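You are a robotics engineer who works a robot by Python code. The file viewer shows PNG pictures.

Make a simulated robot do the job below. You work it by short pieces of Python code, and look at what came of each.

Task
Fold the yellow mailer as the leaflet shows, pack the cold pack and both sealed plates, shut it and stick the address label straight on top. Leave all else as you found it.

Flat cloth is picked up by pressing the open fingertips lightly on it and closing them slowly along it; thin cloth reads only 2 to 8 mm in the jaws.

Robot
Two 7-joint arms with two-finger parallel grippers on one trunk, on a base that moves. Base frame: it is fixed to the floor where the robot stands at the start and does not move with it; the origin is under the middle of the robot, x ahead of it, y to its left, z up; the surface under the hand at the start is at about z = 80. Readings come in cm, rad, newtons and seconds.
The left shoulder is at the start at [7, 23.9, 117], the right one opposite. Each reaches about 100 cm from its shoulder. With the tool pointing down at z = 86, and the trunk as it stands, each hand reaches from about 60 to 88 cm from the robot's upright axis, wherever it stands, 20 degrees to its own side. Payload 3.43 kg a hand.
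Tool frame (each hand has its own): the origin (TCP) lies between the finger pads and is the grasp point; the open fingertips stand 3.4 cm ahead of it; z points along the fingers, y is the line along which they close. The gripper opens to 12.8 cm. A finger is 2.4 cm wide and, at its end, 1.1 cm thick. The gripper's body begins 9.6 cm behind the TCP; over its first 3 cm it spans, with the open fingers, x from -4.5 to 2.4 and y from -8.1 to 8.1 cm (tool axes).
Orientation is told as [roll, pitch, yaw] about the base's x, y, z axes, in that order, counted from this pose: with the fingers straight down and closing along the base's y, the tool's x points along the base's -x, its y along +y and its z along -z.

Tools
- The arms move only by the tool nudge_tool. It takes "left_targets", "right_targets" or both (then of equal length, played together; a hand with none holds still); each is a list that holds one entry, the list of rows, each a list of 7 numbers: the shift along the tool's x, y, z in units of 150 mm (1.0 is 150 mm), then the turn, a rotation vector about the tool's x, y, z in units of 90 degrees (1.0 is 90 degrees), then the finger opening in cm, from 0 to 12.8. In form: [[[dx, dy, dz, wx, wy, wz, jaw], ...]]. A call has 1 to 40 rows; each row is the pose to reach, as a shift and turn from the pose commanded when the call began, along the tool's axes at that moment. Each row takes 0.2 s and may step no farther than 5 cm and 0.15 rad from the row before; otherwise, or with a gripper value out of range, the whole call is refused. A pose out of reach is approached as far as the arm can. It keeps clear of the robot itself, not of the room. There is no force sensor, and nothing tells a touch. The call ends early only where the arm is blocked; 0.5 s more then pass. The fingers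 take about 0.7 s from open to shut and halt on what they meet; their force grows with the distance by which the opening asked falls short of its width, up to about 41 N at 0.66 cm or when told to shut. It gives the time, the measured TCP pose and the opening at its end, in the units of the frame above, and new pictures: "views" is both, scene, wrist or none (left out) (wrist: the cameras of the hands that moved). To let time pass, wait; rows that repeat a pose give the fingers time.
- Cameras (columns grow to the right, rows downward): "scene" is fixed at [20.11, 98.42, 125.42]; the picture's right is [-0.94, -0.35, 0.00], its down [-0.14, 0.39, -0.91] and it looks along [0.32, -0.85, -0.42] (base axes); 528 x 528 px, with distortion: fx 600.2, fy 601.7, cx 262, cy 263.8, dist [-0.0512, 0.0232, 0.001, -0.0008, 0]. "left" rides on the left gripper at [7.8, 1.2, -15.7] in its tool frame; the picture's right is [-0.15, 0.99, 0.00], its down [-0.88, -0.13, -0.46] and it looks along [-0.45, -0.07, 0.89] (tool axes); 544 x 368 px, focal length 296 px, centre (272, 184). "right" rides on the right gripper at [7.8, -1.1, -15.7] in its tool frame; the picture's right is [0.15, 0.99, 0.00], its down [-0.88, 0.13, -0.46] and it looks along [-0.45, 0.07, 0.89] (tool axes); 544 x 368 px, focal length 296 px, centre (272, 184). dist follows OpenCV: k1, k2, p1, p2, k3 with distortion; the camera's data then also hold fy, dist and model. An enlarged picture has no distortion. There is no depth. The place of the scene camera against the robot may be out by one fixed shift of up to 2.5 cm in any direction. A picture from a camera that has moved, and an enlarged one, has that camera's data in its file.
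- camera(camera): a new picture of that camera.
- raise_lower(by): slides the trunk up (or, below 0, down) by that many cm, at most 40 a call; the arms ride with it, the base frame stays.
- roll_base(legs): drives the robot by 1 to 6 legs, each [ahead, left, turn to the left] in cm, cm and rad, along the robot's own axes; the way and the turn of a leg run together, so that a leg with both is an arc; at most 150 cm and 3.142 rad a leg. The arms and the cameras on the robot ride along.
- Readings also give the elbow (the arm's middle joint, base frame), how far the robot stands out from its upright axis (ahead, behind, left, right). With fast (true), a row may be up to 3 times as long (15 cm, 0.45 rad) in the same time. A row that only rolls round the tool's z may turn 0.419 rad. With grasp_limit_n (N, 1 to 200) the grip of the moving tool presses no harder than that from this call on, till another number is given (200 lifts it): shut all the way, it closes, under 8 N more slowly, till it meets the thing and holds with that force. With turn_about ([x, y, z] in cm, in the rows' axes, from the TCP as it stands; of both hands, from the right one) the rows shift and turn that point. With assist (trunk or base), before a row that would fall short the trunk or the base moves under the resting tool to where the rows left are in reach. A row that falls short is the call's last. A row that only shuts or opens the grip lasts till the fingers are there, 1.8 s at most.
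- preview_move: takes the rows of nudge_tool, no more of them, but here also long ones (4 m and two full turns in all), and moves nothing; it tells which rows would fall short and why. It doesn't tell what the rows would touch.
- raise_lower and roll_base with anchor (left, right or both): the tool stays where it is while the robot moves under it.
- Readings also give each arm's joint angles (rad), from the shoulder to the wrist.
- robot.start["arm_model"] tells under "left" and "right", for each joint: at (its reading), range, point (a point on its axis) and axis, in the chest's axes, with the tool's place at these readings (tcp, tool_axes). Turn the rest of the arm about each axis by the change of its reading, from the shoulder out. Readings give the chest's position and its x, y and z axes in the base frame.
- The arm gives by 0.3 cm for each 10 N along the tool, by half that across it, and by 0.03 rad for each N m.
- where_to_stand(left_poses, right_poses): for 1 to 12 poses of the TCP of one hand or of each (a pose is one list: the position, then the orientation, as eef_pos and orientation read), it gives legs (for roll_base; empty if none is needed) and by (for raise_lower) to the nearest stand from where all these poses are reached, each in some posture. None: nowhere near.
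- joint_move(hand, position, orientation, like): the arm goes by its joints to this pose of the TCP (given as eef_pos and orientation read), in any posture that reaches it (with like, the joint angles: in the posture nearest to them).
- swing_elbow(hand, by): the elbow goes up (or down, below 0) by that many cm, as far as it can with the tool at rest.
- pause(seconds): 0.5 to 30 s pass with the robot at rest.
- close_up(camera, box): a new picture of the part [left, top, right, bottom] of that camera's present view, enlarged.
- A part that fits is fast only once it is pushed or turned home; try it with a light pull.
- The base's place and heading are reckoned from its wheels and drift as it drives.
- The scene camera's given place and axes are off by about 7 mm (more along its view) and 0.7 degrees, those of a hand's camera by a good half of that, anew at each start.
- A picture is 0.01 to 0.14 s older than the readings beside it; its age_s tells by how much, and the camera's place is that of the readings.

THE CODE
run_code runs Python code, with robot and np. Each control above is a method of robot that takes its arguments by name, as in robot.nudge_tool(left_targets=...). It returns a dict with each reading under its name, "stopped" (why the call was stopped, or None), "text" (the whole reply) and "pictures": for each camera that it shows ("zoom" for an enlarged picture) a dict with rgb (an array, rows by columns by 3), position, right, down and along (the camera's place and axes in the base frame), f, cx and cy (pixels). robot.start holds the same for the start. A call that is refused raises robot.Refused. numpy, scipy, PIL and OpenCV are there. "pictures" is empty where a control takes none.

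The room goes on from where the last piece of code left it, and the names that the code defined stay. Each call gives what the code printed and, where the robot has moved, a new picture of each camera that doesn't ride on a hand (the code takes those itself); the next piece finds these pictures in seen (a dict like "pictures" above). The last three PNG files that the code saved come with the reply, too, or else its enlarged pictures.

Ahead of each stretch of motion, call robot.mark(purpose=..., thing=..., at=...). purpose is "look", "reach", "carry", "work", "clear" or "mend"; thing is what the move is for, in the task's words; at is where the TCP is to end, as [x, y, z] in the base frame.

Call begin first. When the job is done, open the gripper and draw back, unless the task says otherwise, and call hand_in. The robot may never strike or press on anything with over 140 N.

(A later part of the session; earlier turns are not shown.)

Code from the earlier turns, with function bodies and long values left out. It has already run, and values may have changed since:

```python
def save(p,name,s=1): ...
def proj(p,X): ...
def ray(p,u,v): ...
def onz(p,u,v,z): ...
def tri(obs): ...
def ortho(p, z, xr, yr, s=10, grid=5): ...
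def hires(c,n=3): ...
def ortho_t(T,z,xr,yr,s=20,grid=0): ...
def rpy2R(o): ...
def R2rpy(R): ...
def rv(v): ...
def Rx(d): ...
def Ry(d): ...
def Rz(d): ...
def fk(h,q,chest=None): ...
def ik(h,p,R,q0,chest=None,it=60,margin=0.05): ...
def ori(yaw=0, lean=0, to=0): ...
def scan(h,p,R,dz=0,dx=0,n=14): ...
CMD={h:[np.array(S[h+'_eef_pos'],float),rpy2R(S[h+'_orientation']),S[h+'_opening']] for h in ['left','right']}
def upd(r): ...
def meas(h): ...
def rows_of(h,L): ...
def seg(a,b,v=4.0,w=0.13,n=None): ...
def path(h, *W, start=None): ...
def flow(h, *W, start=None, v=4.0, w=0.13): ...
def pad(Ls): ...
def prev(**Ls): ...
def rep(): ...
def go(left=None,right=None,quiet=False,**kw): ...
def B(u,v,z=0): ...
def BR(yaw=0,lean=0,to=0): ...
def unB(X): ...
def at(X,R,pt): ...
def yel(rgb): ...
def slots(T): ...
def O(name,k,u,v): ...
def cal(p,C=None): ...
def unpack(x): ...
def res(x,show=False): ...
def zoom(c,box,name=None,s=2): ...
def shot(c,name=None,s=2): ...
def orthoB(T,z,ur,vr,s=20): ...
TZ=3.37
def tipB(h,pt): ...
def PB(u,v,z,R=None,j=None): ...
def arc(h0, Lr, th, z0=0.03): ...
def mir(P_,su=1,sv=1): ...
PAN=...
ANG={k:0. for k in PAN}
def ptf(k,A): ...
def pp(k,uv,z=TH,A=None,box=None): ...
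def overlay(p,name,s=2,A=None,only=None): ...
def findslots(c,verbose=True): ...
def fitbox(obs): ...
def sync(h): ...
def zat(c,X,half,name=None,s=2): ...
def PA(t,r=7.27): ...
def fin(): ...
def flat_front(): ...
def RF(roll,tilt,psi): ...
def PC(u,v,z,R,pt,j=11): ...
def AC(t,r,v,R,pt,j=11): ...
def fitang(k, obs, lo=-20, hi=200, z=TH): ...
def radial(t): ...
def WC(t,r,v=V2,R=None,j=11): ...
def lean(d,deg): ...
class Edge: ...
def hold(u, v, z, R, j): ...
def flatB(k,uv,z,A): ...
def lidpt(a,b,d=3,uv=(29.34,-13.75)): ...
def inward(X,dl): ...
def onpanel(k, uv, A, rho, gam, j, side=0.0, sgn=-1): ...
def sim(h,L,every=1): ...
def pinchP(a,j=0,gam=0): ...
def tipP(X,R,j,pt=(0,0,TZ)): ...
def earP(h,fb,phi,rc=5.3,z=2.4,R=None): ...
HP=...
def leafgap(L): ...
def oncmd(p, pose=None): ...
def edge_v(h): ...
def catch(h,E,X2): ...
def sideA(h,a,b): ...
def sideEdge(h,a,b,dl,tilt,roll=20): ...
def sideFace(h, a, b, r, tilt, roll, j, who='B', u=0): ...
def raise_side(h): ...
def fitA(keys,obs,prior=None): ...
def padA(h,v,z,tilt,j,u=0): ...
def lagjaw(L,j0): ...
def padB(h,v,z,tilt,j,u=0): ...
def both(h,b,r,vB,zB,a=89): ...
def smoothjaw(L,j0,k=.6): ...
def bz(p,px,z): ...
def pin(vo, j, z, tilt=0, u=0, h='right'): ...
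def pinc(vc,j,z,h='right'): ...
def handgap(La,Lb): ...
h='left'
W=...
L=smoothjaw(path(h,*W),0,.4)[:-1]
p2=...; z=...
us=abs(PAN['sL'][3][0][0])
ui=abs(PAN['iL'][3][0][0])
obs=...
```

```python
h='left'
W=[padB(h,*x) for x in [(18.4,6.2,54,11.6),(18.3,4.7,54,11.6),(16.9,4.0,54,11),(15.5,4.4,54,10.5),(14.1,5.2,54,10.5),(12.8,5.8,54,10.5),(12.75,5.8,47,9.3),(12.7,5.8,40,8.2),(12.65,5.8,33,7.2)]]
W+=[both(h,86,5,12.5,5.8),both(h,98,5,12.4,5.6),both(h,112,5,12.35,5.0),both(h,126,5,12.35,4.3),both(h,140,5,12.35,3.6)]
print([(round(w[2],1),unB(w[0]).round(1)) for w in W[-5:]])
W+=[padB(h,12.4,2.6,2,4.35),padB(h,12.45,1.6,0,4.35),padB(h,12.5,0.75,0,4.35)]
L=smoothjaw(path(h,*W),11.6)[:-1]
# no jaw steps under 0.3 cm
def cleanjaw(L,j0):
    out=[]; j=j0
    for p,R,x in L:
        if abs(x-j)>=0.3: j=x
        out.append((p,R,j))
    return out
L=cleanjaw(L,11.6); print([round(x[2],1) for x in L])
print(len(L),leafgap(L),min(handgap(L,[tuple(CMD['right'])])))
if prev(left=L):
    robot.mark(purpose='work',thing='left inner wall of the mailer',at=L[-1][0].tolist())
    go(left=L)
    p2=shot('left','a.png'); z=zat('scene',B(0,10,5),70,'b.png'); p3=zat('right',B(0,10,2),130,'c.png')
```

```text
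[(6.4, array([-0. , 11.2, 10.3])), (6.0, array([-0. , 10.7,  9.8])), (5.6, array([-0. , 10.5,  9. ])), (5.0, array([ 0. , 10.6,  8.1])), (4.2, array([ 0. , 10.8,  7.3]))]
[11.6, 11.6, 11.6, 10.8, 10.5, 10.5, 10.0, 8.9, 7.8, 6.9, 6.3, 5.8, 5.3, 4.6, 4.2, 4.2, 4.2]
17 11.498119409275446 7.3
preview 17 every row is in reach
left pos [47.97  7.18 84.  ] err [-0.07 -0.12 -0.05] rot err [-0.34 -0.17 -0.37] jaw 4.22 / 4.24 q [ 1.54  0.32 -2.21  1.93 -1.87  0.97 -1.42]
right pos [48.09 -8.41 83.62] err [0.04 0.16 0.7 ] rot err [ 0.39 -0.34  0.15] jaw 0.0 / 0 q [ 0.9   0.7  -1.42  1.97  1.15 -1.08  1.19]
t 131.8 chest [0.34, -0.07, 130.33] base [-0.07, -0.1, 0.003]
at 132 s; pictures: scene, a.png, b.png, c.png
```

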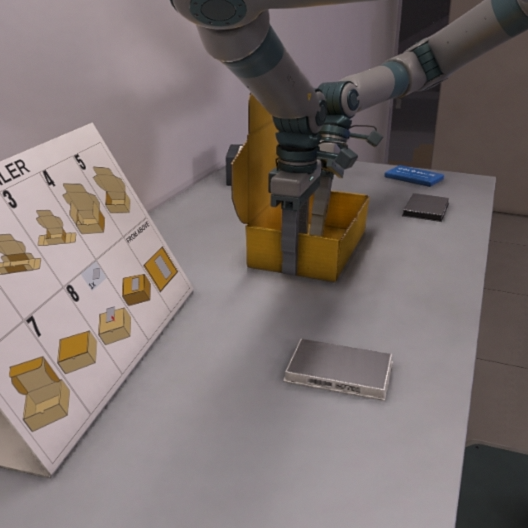

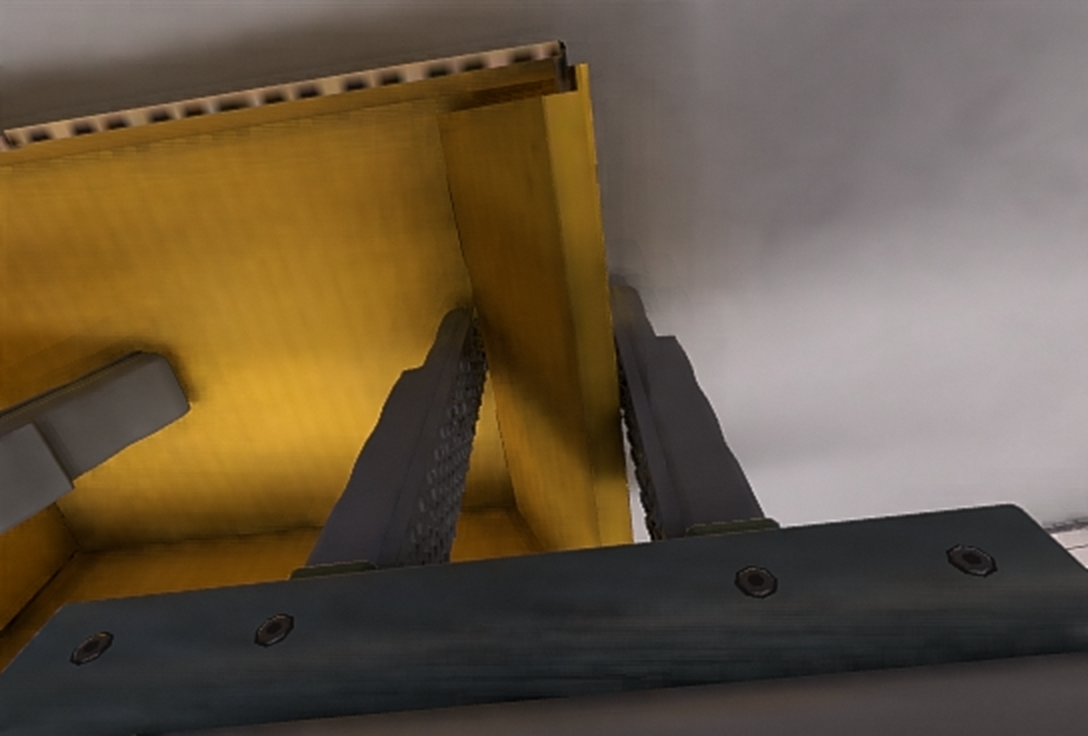

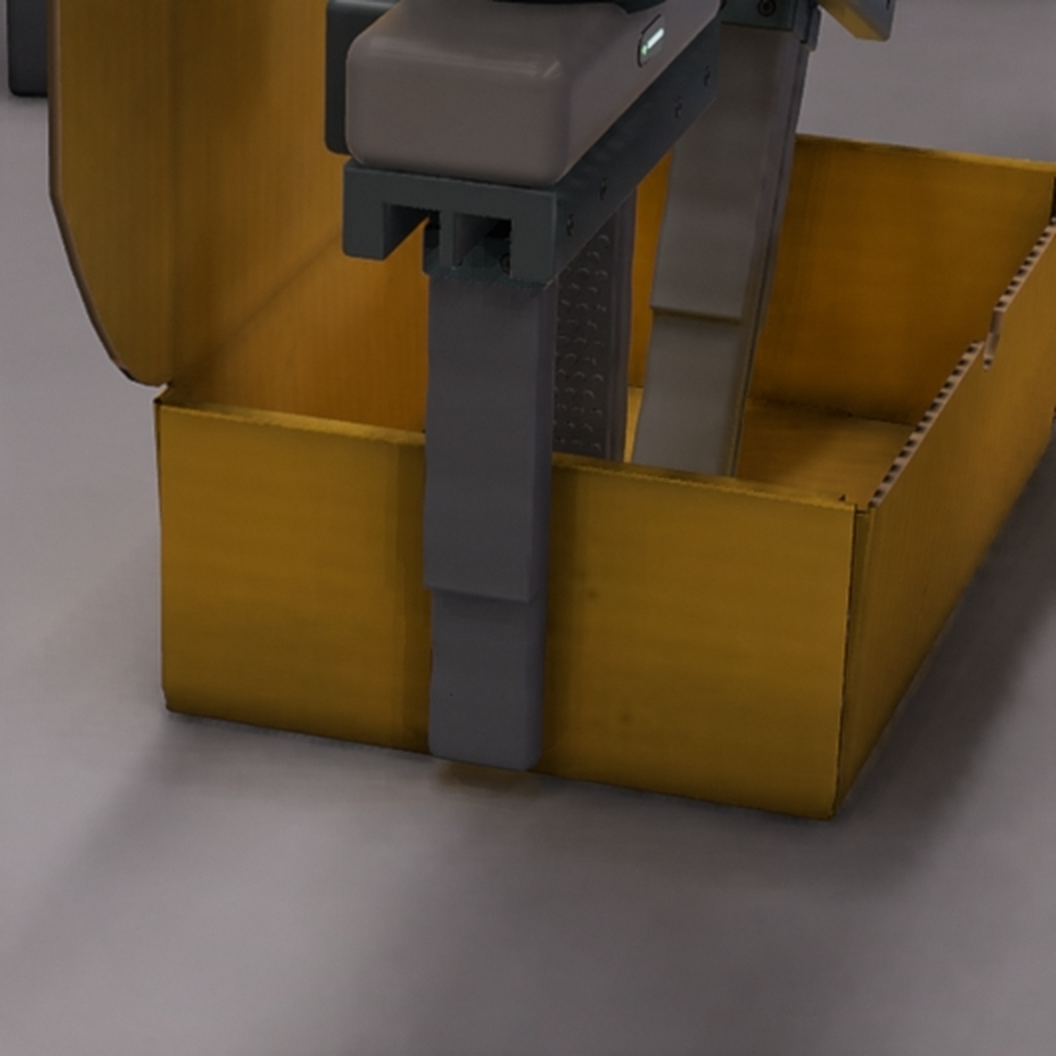

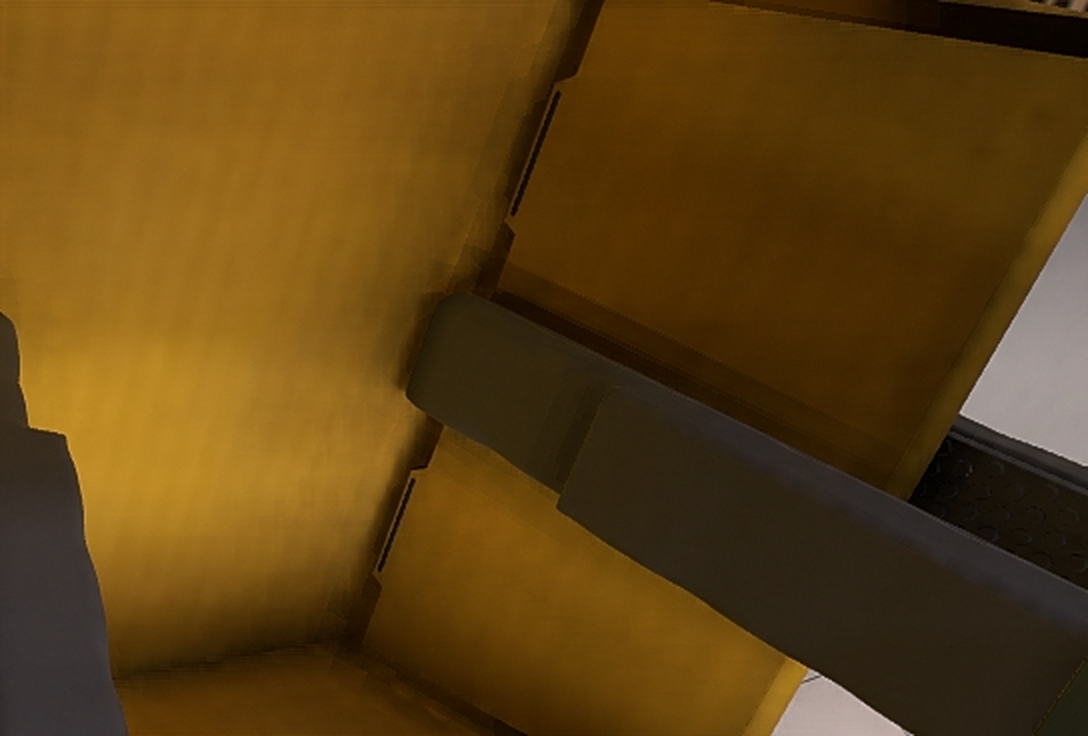

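```python
h='left'
robot.mark(purpose='work',thing='left inner wall tabs into the slots',at=pinc(11.8,0,0.75,h)[0].tolist())
L=[pin(12.5,3.6,0.68,h=h),pin(12.5,3.1,0.65,h=h),pin(12.5,2.6,0.7,h=h),pin(12.5,2.1,0.8,h=h),pin(12.5,1.7,0.85,h=h),pinc(11.85,1.2,0.87,h),pinc(11.88,0.7,0.82,h),pinc(11.88,0.0,0.7,h)]
go(left=L)
p2=shot('left','a.png'); z=zat('right',B(-4.2,11.4,.3),45,'b.png'); p3=zat('right',B(0,10,2),130,'c.png')
```

```text
left pos [47.93  8.73 84.18] err [-0.09 -0.12  0.18] rot err [ 0.06 -0.17 -0.25] jaw 0.86 / 0.0 q [ 1.55  0.35 -2.23  1.95 -1.88  0.97 -1.44]
right pos [48.29 -8.38 83.56] err [0.24 0.19 0.64] rot err [ 0.21 -0.23  0.15] jaw 0.0 / 0 q [ 0.9   0.7  -1.42  1.97  1.15 -1.09  1.19]
t 133.8 chest [0.29, -0.1, 130.34] base [-0.07, -0.1, 0.003]
at 134 s; pictures: scene, a.png, b.png, c.png
```

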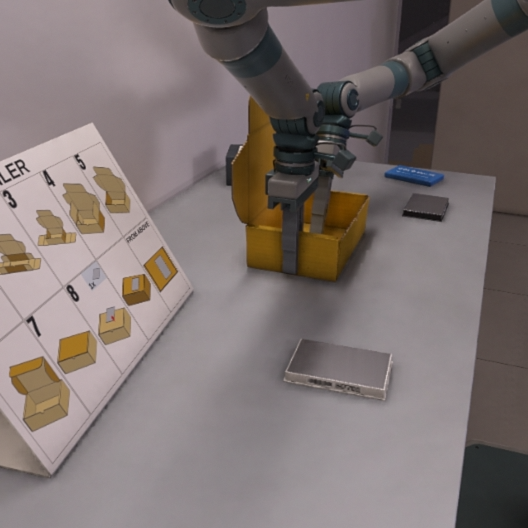

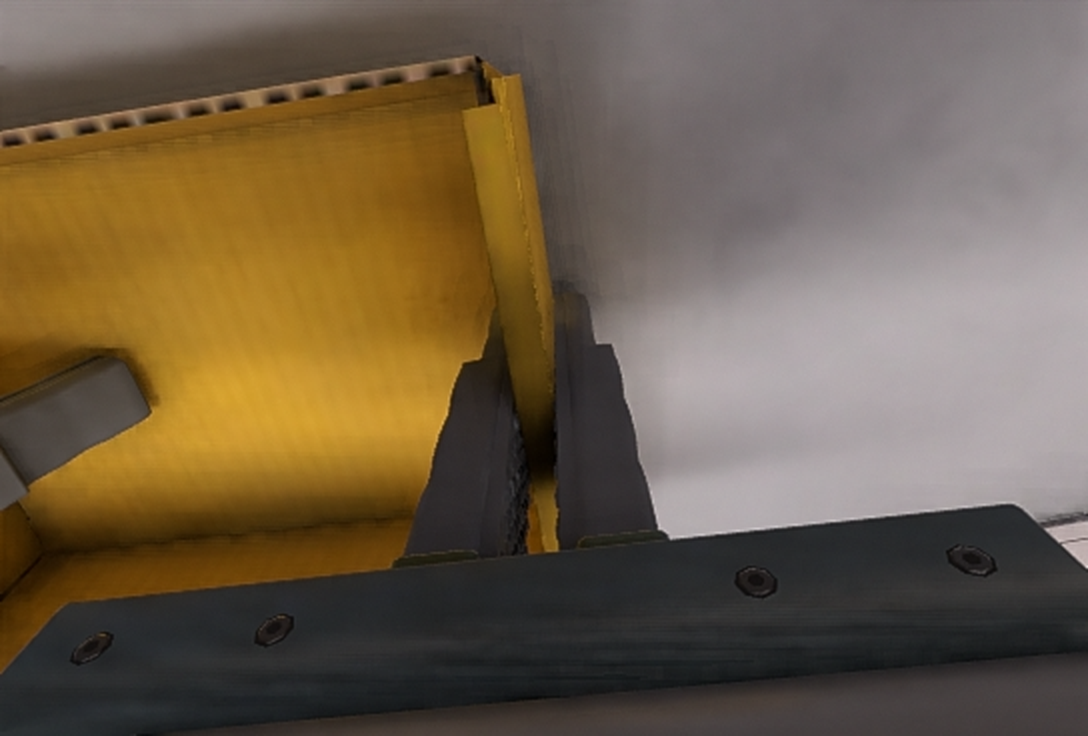

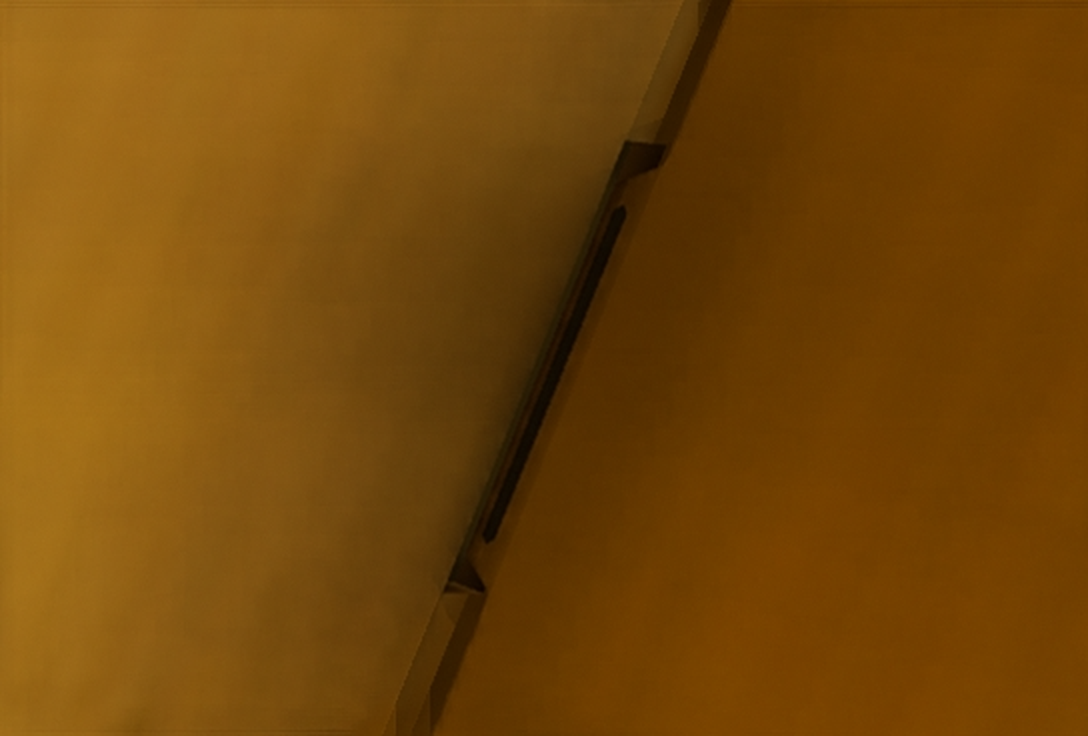

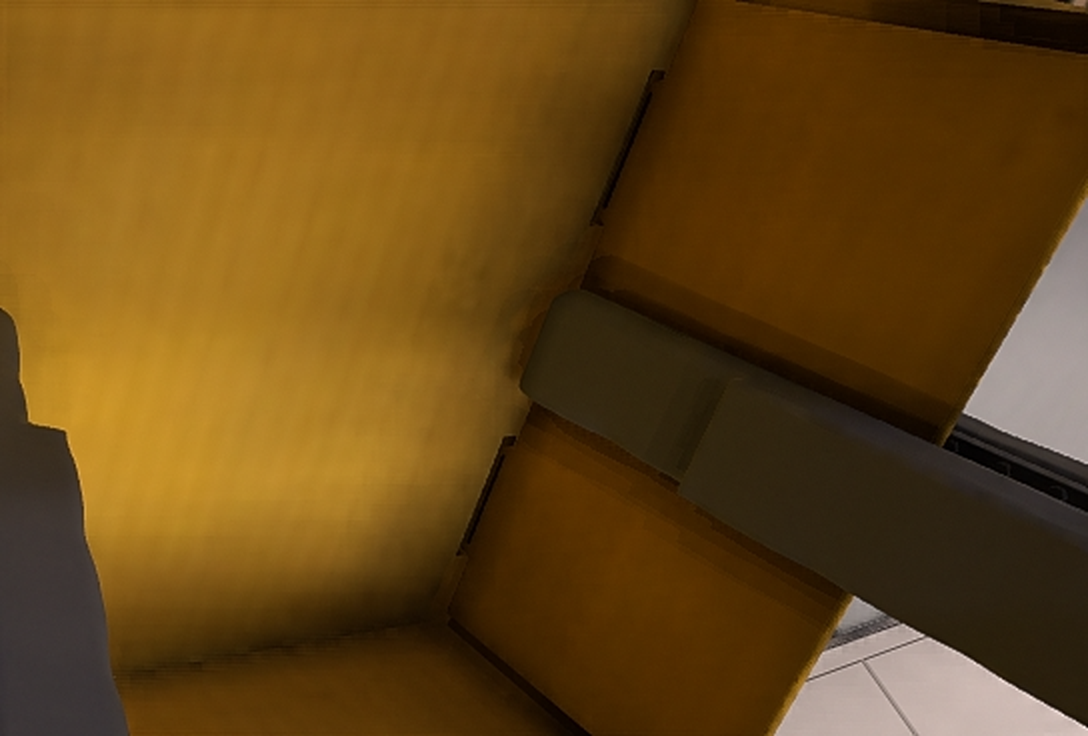

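```python
h='left'
robot.mark(purpose='clear',thing='left side wall of the mailer',at=pinc(11.8,3,2.0,h)[0].tolist())
go(left=[pinc(12.05,1.3,0.68,h),pinc(11.9,2.2,0.68,h),pinc(11.8,3.0,1.0,h),pinc(11.8,3.0,2.0,h)])
z=zat('right',B(-4.2,11.4,.3),45,'a.png'); p3=shot('right','b.png'); p2=shot('left','c.png')
```

```text
left pos [48.07  8.99 85.24] err [ 0.05  0.22 -0.06] rot err [-0.46 -0.29 -0.03] jaw 3.04 / 3.0 q [ 1.57  0.37 -2.21  1.97 -1.87  0.98 -1.44]
right pos [48.29 -8.38 83.55] err [0.24 0.19 0.63] rot err [ 0.21 -0.23  0.15] jaw 0.0 / 0 q [ 0.9   0.7  -1.42  1.97  1.15 -1.09  1.19]
t 135.8 chest [0.31, -0.06, 130.34] base [-0.07, -0.1, 0.003]
at 136 s; pictures: scene, a.png, b.png, c.png
```

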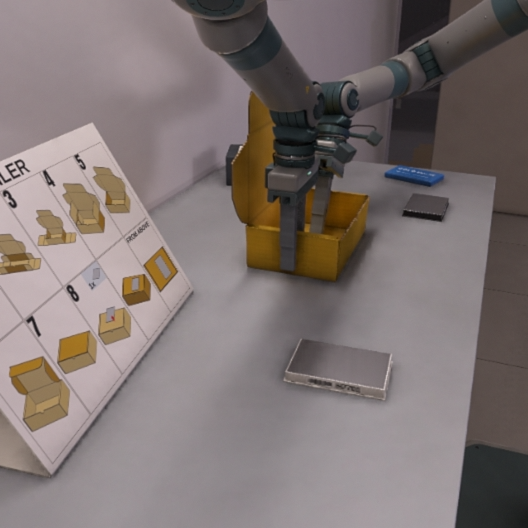

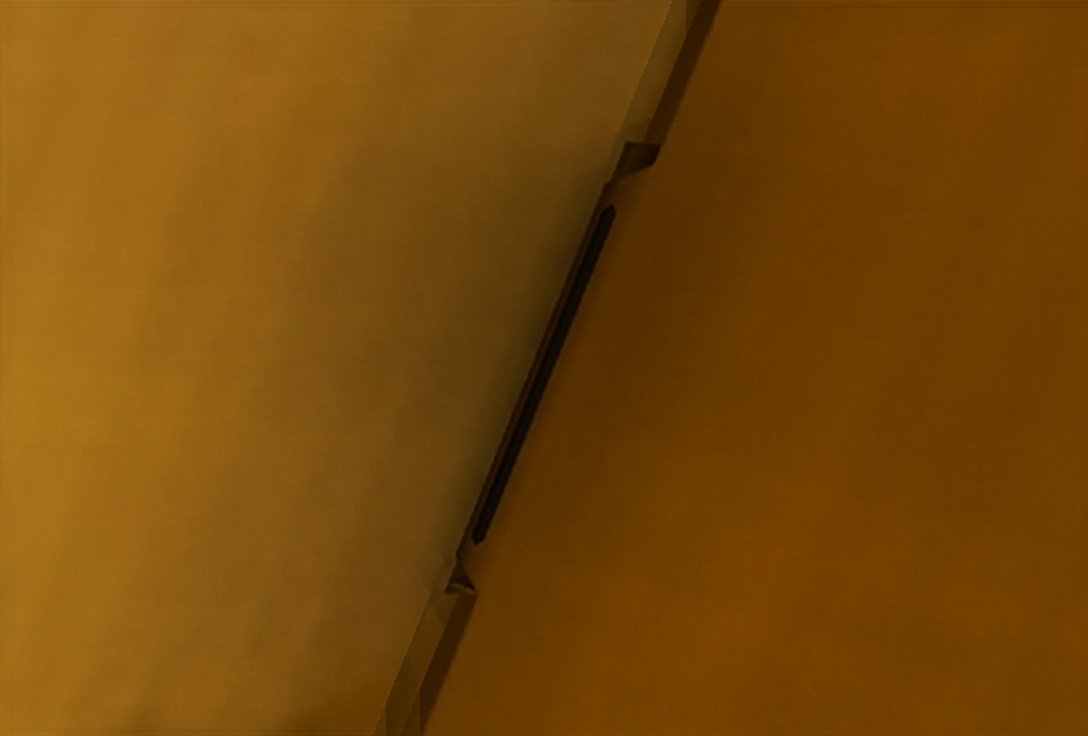

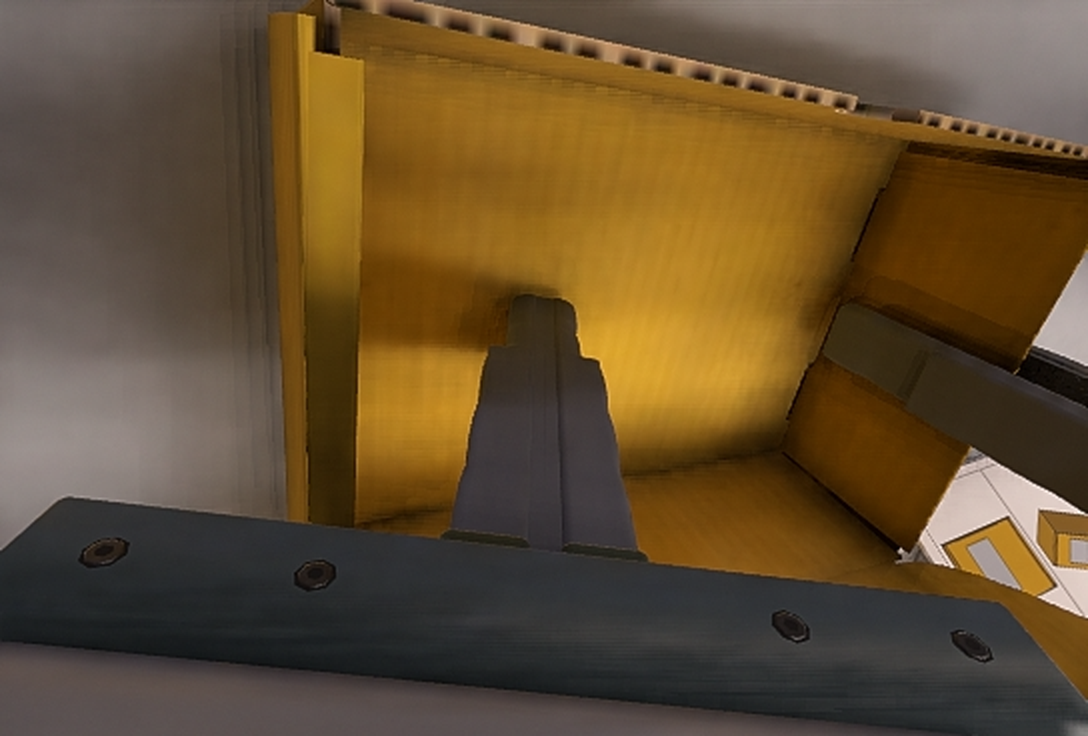

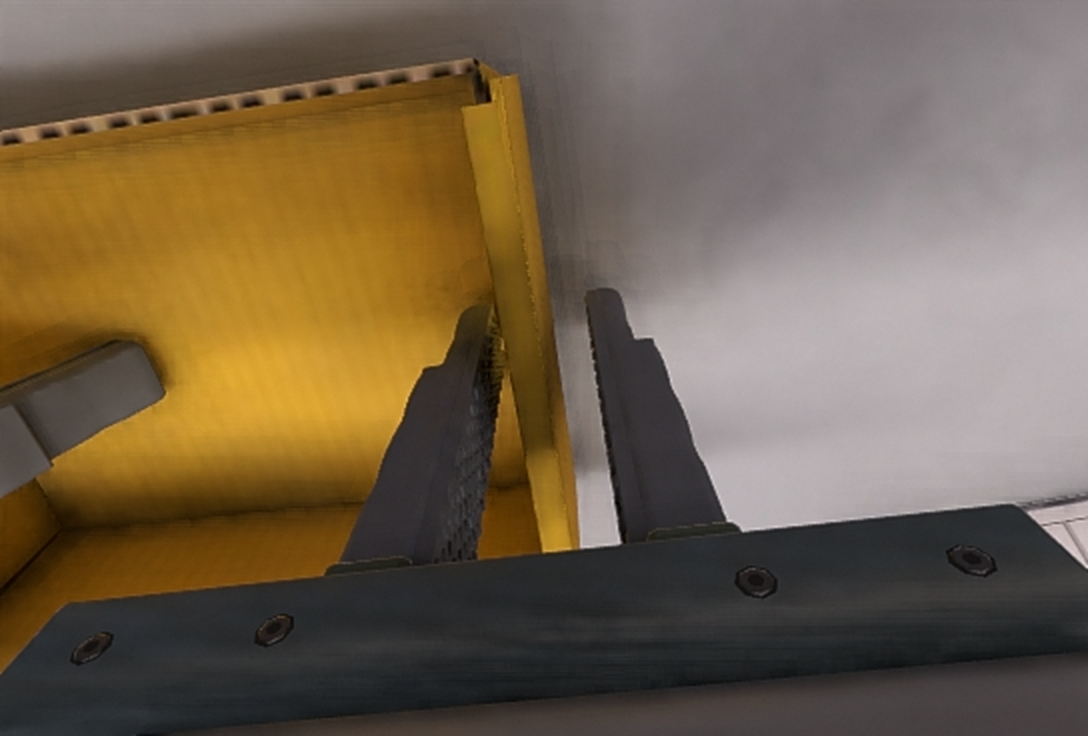

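```python
h='left'
W=[padA(h,10.3,5.4,-4,3),padA(h,10.4,8.6,-10,3),padA(h,11.3,9.0,-12,3),padA(h,11.85,8.5,-12,3),padA(h,11.9,7.7,-12,3),padA(h,12.0,6.85,-12,3)]
L=path(h,*W)
print(len(L),min(handgap(L,[tuple(CMD['right'])])),[unB(p+R@[0,0,TZ]).round(1) for p,R,j in L],L[-1][1][:,2])
if prev(left=L):
    robot.mark(purpose='work',thing='left inner wall tabs into the slots',at=L[-1][0].tolist())
    go(left=L)
    z=zat('right',B(-4.2,11.4,.3),45,'a.png'); z2=zat('scene',B(0,11,6),50,'b.png'); p2=shot('left','c.png')
```

```text
6 8.7 [array([-0. , 11.8,  5.5]), array([ 0. , 11.9,  8.9]), array([ 0. , 12.8,  9.3]), array([ 0. , 13.3,  8.8]), array([ 0. , 13.4,  8. ]), array([ 0. , 13.5,  7.2])] [-0.    0.21 -0.98]
preview 6 every row is in reach
left pos [48.05  9.78 91.55] err [0.03 0.04 1.16] rot err [-0.48 -0.12 -0.14] jaw 2.93 / 3.0 q [ 1.7   0.27 -2.2   1.99 -1.68  1.18 -1.43]
right pos [48.28 -8.37 83.57] err [0.23 0.2  0.65] rot err [ 0.16 -0.51  0.21] jaw 0.0 / 0 q [ 0.9   0.7  -1.42  1.96  1.15 -1.08  1.19]
t 137.3 chest [-0.04, -0.05, 130.3] base [-0.07, -0.1, 0.003]
at 137 s; pictures: scene, a.png, b.png, c.png
```

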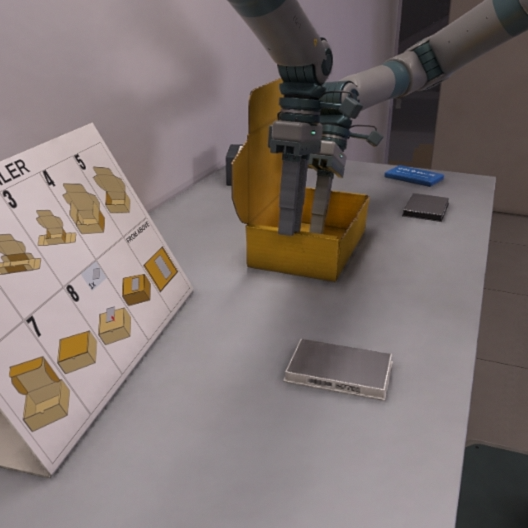

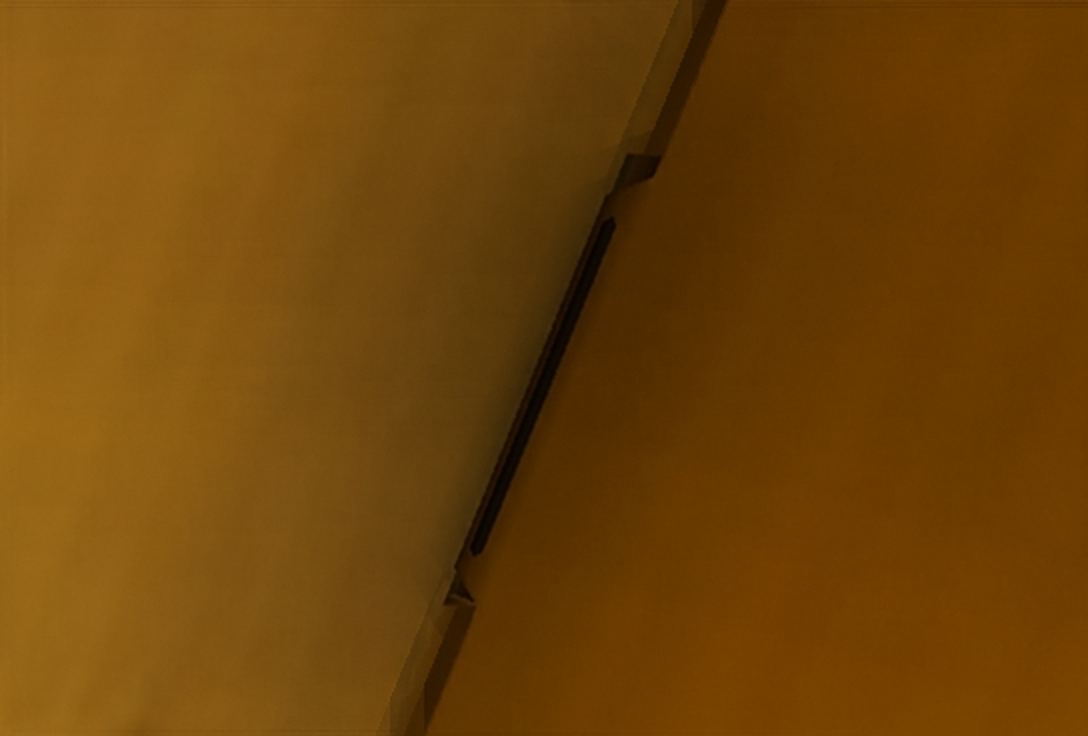

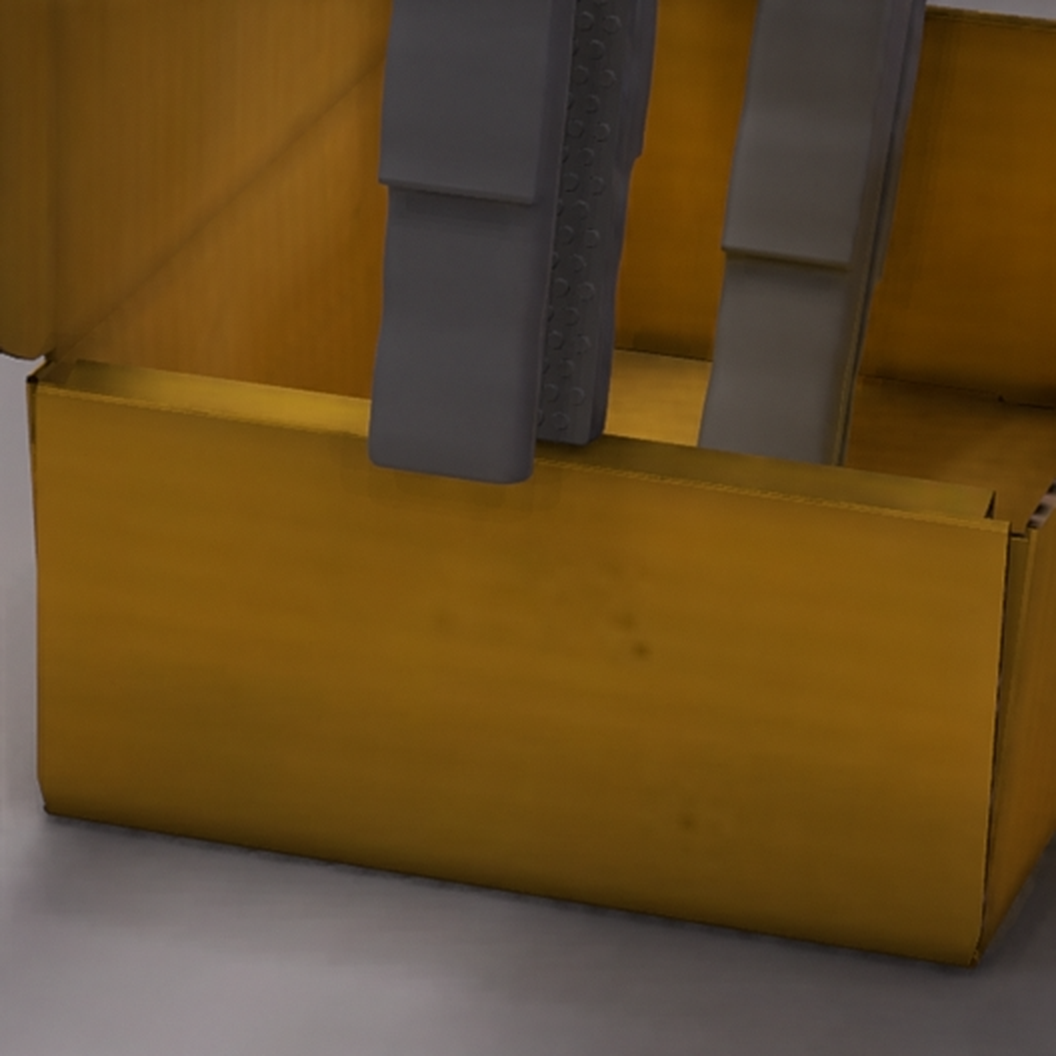

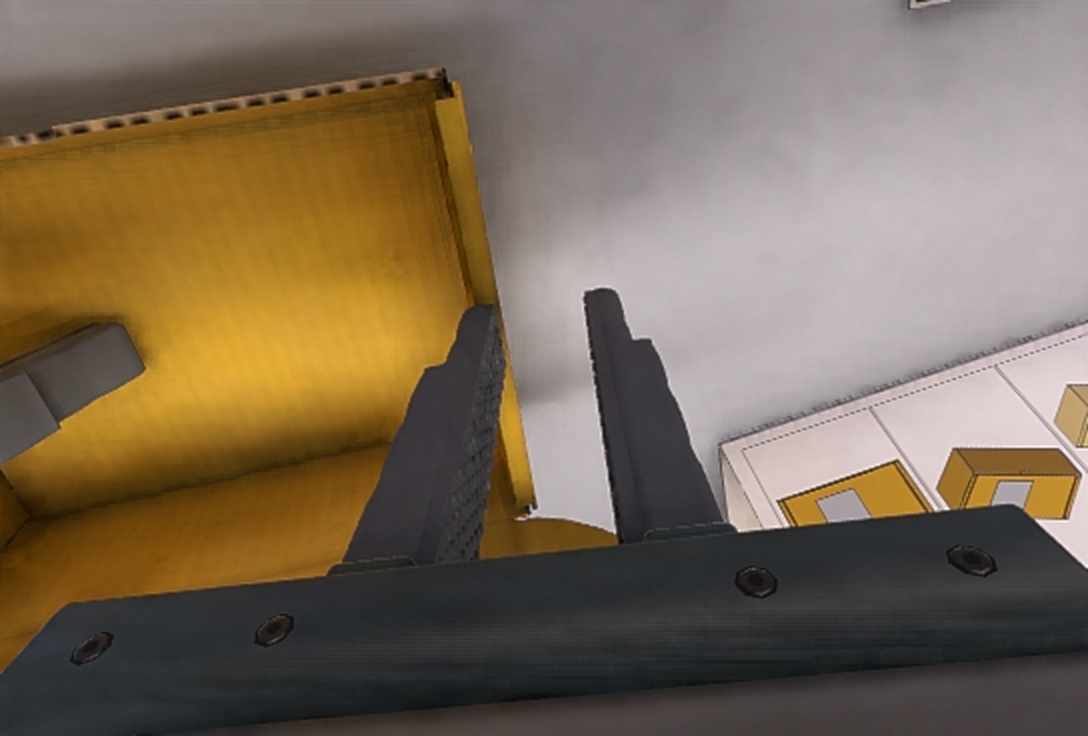

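```python
def push(v,z,ln):
    R=BR(0,ln,-90); return (at(B(0,v,z),R,[0,.85*np.sign(R[2,1]),TZ]),R,0)   # leading upper corner at (v,z)
for ln in (40,45,50,55):
    w=push(11.3,2,ln); X=unB(w[0]+HP@w[1].T); 
    print(ln,handgap([w],[(meas('left')[0],CMD['left'][1],3)]),'lowest',X[:,2].min().round(2),'to right wall top',np.hypot(X[:,1]+11.7,np.maximum(X[:,2]-8,0)).min().round(1),'u range',X[X[:,2]<30,0].min().round(1),X[X[:,2]<30,0].max().round(1))
LR=flow('right',hold(0,-3,1.0,BR(0,28,-90),0),hold(0,3,1.0,BR(0,40,-90),0),push(10.4,2,50),v=3.5)
print(len(LR),handgap(LR,[(meas('left')[0],CMD['left'][1],3)]))
for p,R,j in LR:
    X=unB(p+HP@R.T); print(np.hypot(X[:,1]+11.7,np.maximum(X[:,2]-8,0)).min().round(1),end=' ')
prev(right=LR); sim('right',LR,2)
z=zat('right',B(4.2,11.4,.3),45,'a.png')
```

```text
40 [0.5] lowest 0.75 to right wall top 6.4 u range -11.0 6.0
45 [2.1] lowest 0.62 to right wall top 5.0 u range -11.0 6.0
50 [3.7] lowest 0.51 to right wall top 4.1 u range -11.0 6.0
55 [5.4] lowest 0.4 to right wall top 3.7 u range -11.0 6.0
4 [7.8, 6.2, 5.0, 4.6]
2.3 0.9 1.9 3.2 preview 4 every row is in reach
0 err 0.000 q [ 0.87  0.7  -1.38  1.93  1.22 -0.99  1.12] elbow [ 33.77 -48.84 108.55] wrist [  0.   -15.54  24.38]
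2 err 0.000 q [ 0.79  0.61 -1.35  1.85  1.29 -0.8   1.01] elbow [ 33.3  -45.84 105.01] wrist [  0.   -12.78  20.65]
3 err 0.000 q [ 0.75  0.56 -1.34  1.8   1.33 -0.72  0.94] elbow [ 33.18 -43.79 103.24] wrist [  0.   -10.81  18.68]
at 137 s; pictures: scene, a.png
```

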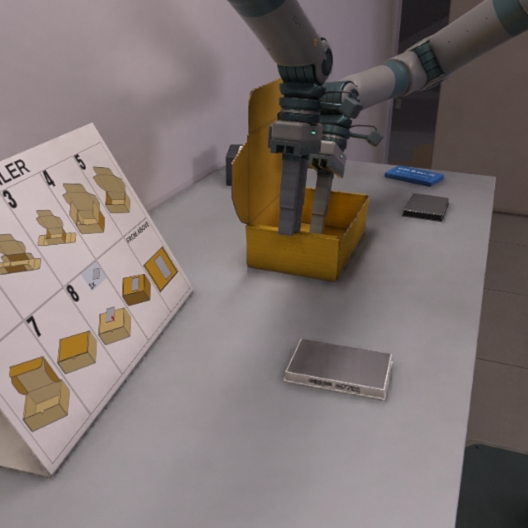

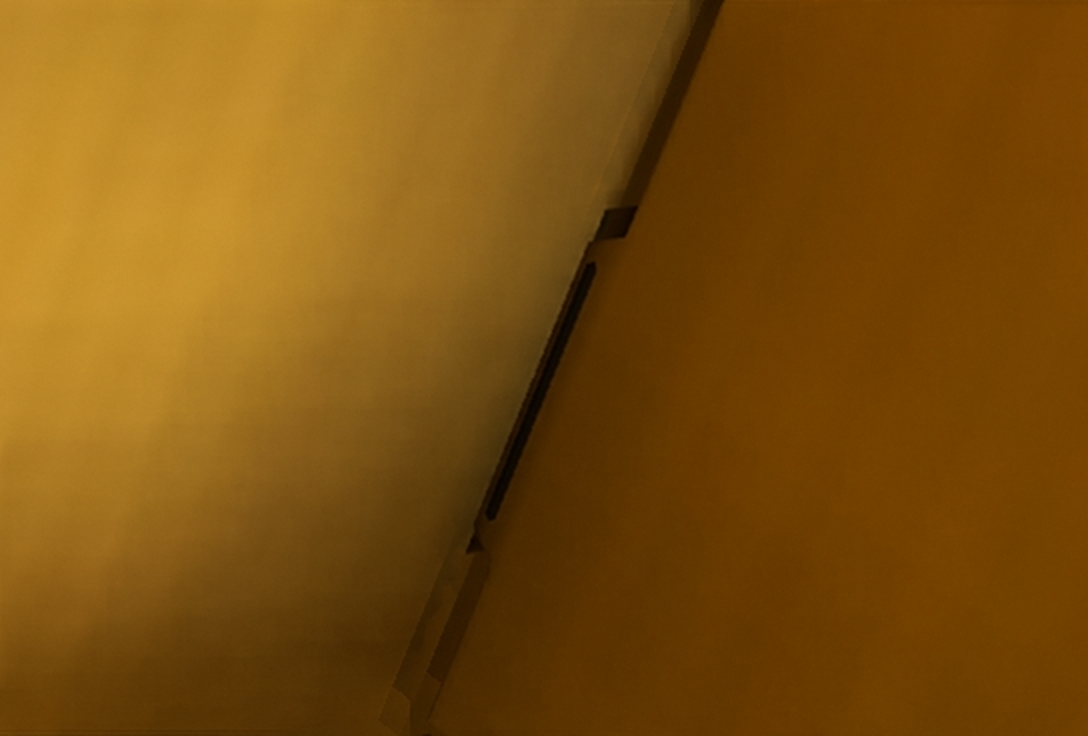

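```python
def push(v,z,ln,u=-1.5):
    R=BR(0,ln,-90); return (at(B(u,v,z),R,[0,.85*np.sign(R[2,1]),TZ]),R,0)
LR=flow('right',hold(-.1,-3.6,0.9,BR(0,27,-90),0),hold(-.8,3,1.0,BR(0,41,-90),0),push(10.0,2.3,52),v=3.5)
LR+=[push(10.8,2.3,52),push(11.3,2.2,52),push(11.65,2.05,52),push(11.9,1.9,52)]
print(len(LR),handgap(LR,[(meas('left')[0],CMD['left'][1],3)]))
if prev(right=LR):
    robot.mark(purpose='mend',thing='left inner wall tabs into the slots',at=LR[-1][0].tolist())
    go(right=LR)
    z=zat('right',B(-4.2,11.4,.3),45,'a.png'); z2=zat('right',B(4.2,11.4,.3),45,'b.png'); p2=shot('right','c.png')
```

```text
9 [8.6, 7.4, 6.2, 5.4, 5.2, 5.0, 4.6, 4.3, 4.2]
preview 9 every row is in reach
left pos [48.06  9.75 91.54] err [0.04 0.01 1.15] rot err [-0.31 -0.   -0.14] jaw 2.88 / 3.0 q [ 1.7   0.27 -2.2   1.99 -1.68  1.18 -1.43]
right pos [46.44  4.98 83.52] err [-0.11 -0.7   0.29] rot err [-0.03  0.06 -0.08] jaw 0.0 / 0 q [ 0.72  0.56 -1.33  1.84  1.28 -0.69  0.98]
t 139.3 chest [0.01, -0.24, 130.44] base [-0.07, -0.13, 0.003]
at 139 s; pictures: scene, a.png, b.png, c.png
```

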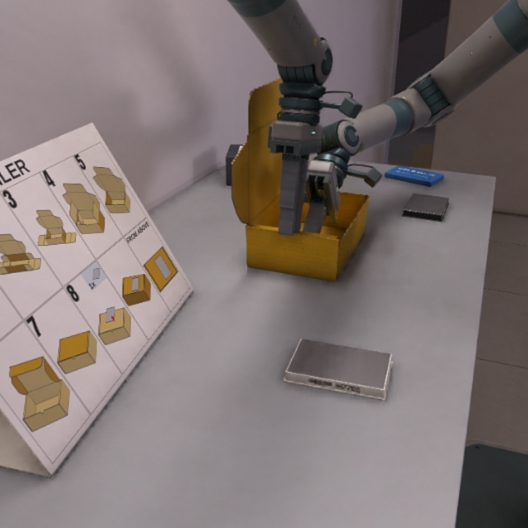

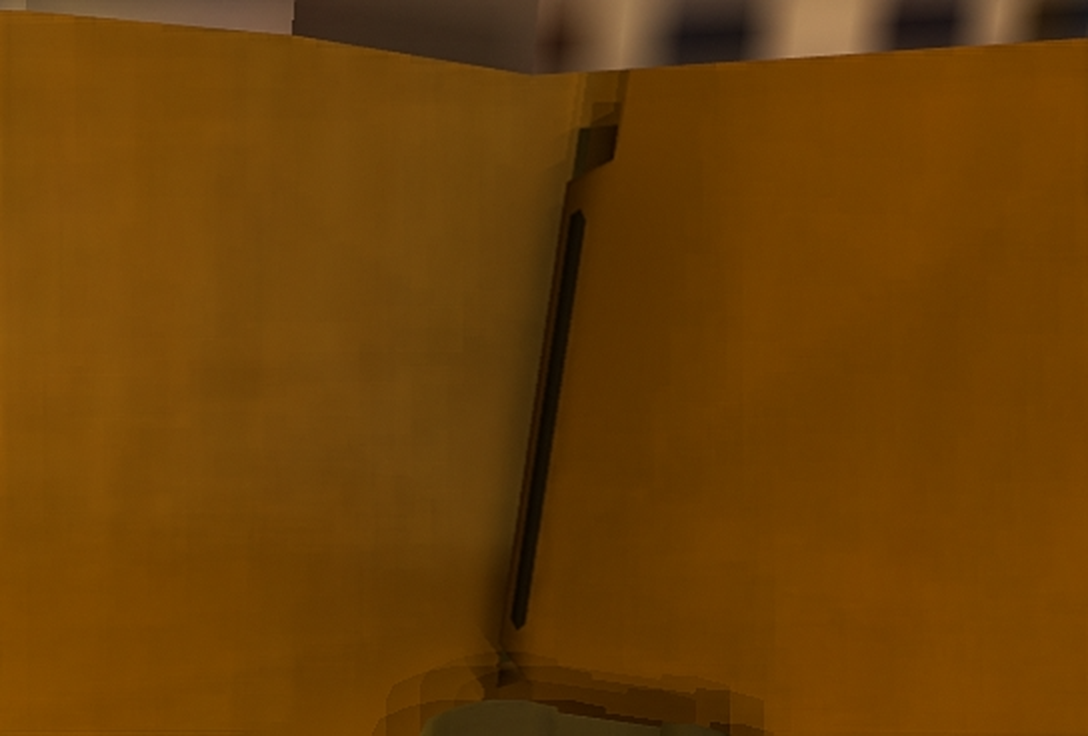

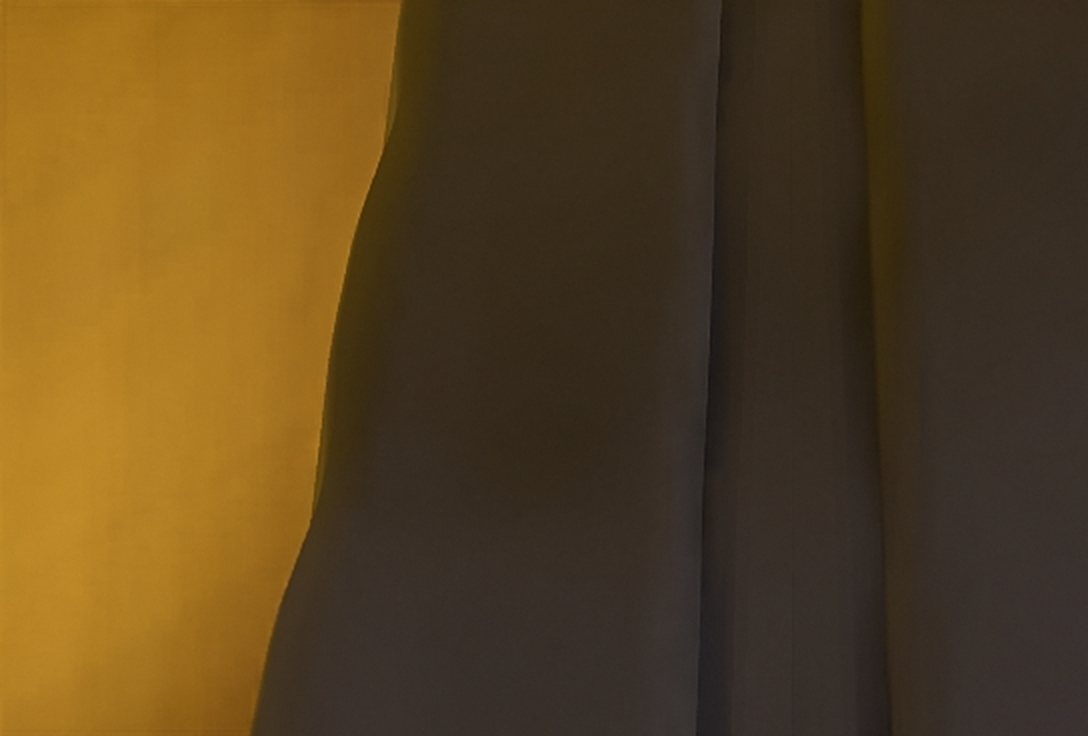

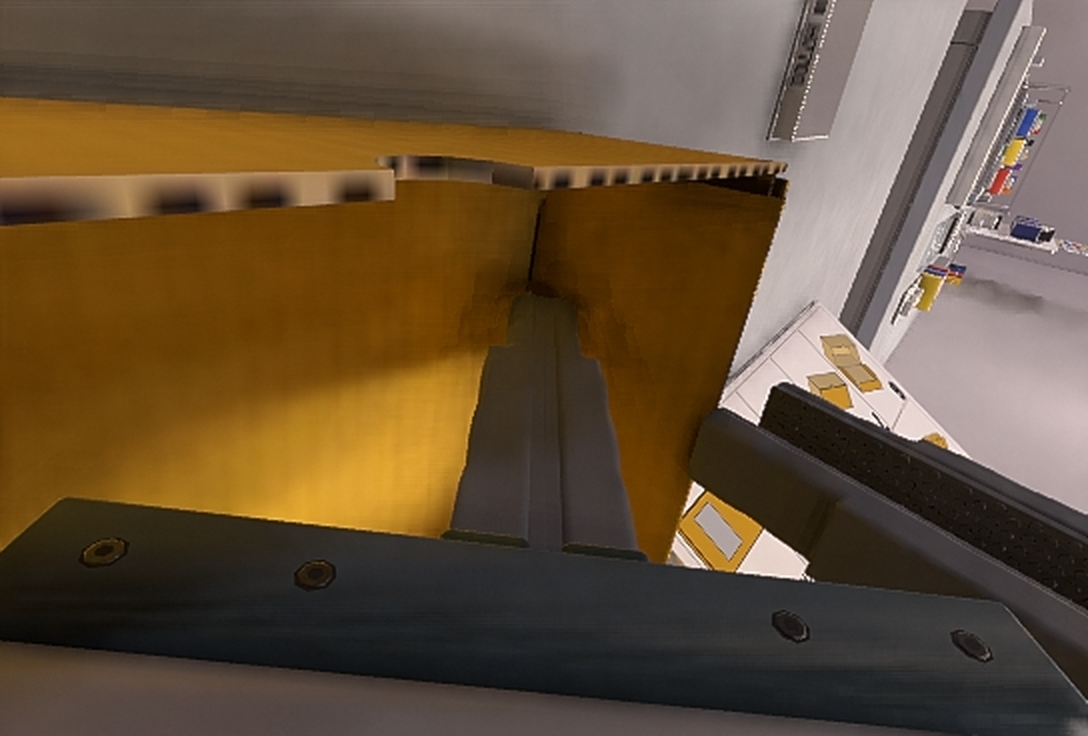

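```python
h='left'
LL=[padA(h,11.95,7.4,-12,3),padA(h,11.92,7.7,-12,3),padA(h,11.92,7.75,-12,3)]
LR=[push(11.95,1.85,52),push(12.05,1.75,52),push(12.05,1.75,52)]
go(left=LL,right=LR)
z=zat('right',B(-4.2,11.4,.3),45,'a.png')
```

```text
left pos [48.24  9.91 91.74] err [0.22 0.25 0.45] rot err [ 0.26 -0.23 -0.2 ] jaw 2.9 / 3 q [ 1.71  0.27 -2.2   1.99 -1.67  1.18 -1.43]
right pos [46.72  5.37 83.47] err [ 0.17 -0.46  0.39] rot err [0.43 0.06 0.03] jaw 0.0 / 0 q [ 0.72  0.55 -1.33  1.83  1.28 -0.69  0.97]
t 140.0 chest [0.33, -0.12, 130.24] base [-0.06, -0.09, 0.003]
at 140 s; pictures: scene, a.png
```

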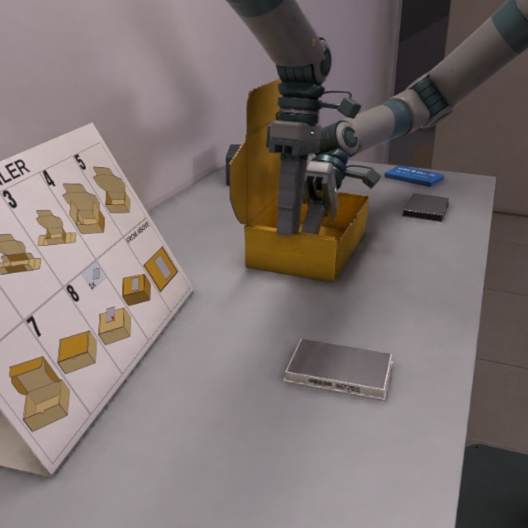

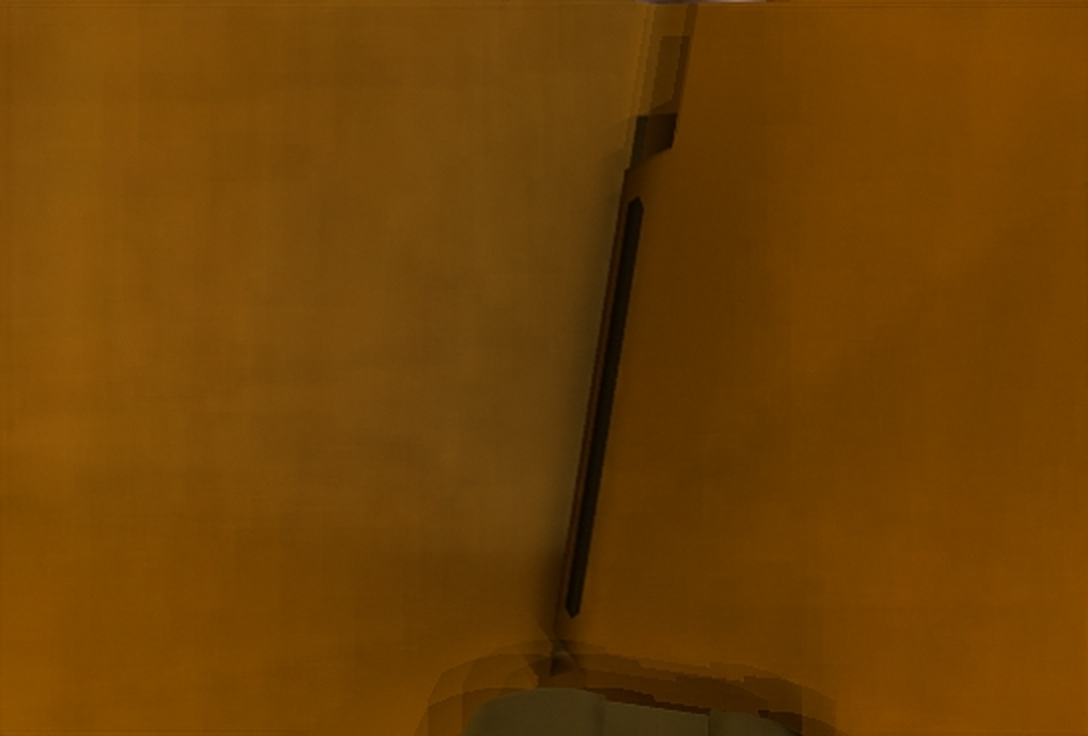

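```python
LR=[push(12.05,2.1,52),push(12.1,2.45,52),push(12.15,2.6,52)]
go(right=LR)
z=zat('right',B(-4.2,11.7,.3),45,'a.png')
```

```text
left pos [48.2  10.14 91.63] err [0.18 0.48 0.34] rot err [ 0.26 -0.28 -0.02] jaw 2.95 / 3 q [ 1.71  0.27 -2.21  2.   -1.68  1.19 -1.42]
right pos [46.7   5.65 83.61] err [ 0.15 -0.28 -0.32] rot err [-0.43  0.17 -0.08] jaw 0.0 / 0 q [ 0.72  0.55 -1.33  1.84  1.25 -0.7   1.01]
t 141.0 chest [0.49, -0.04, 130.36] base [-0.07, -0.09, 0.003]
at 141 s; pictures: scene, a.png
```

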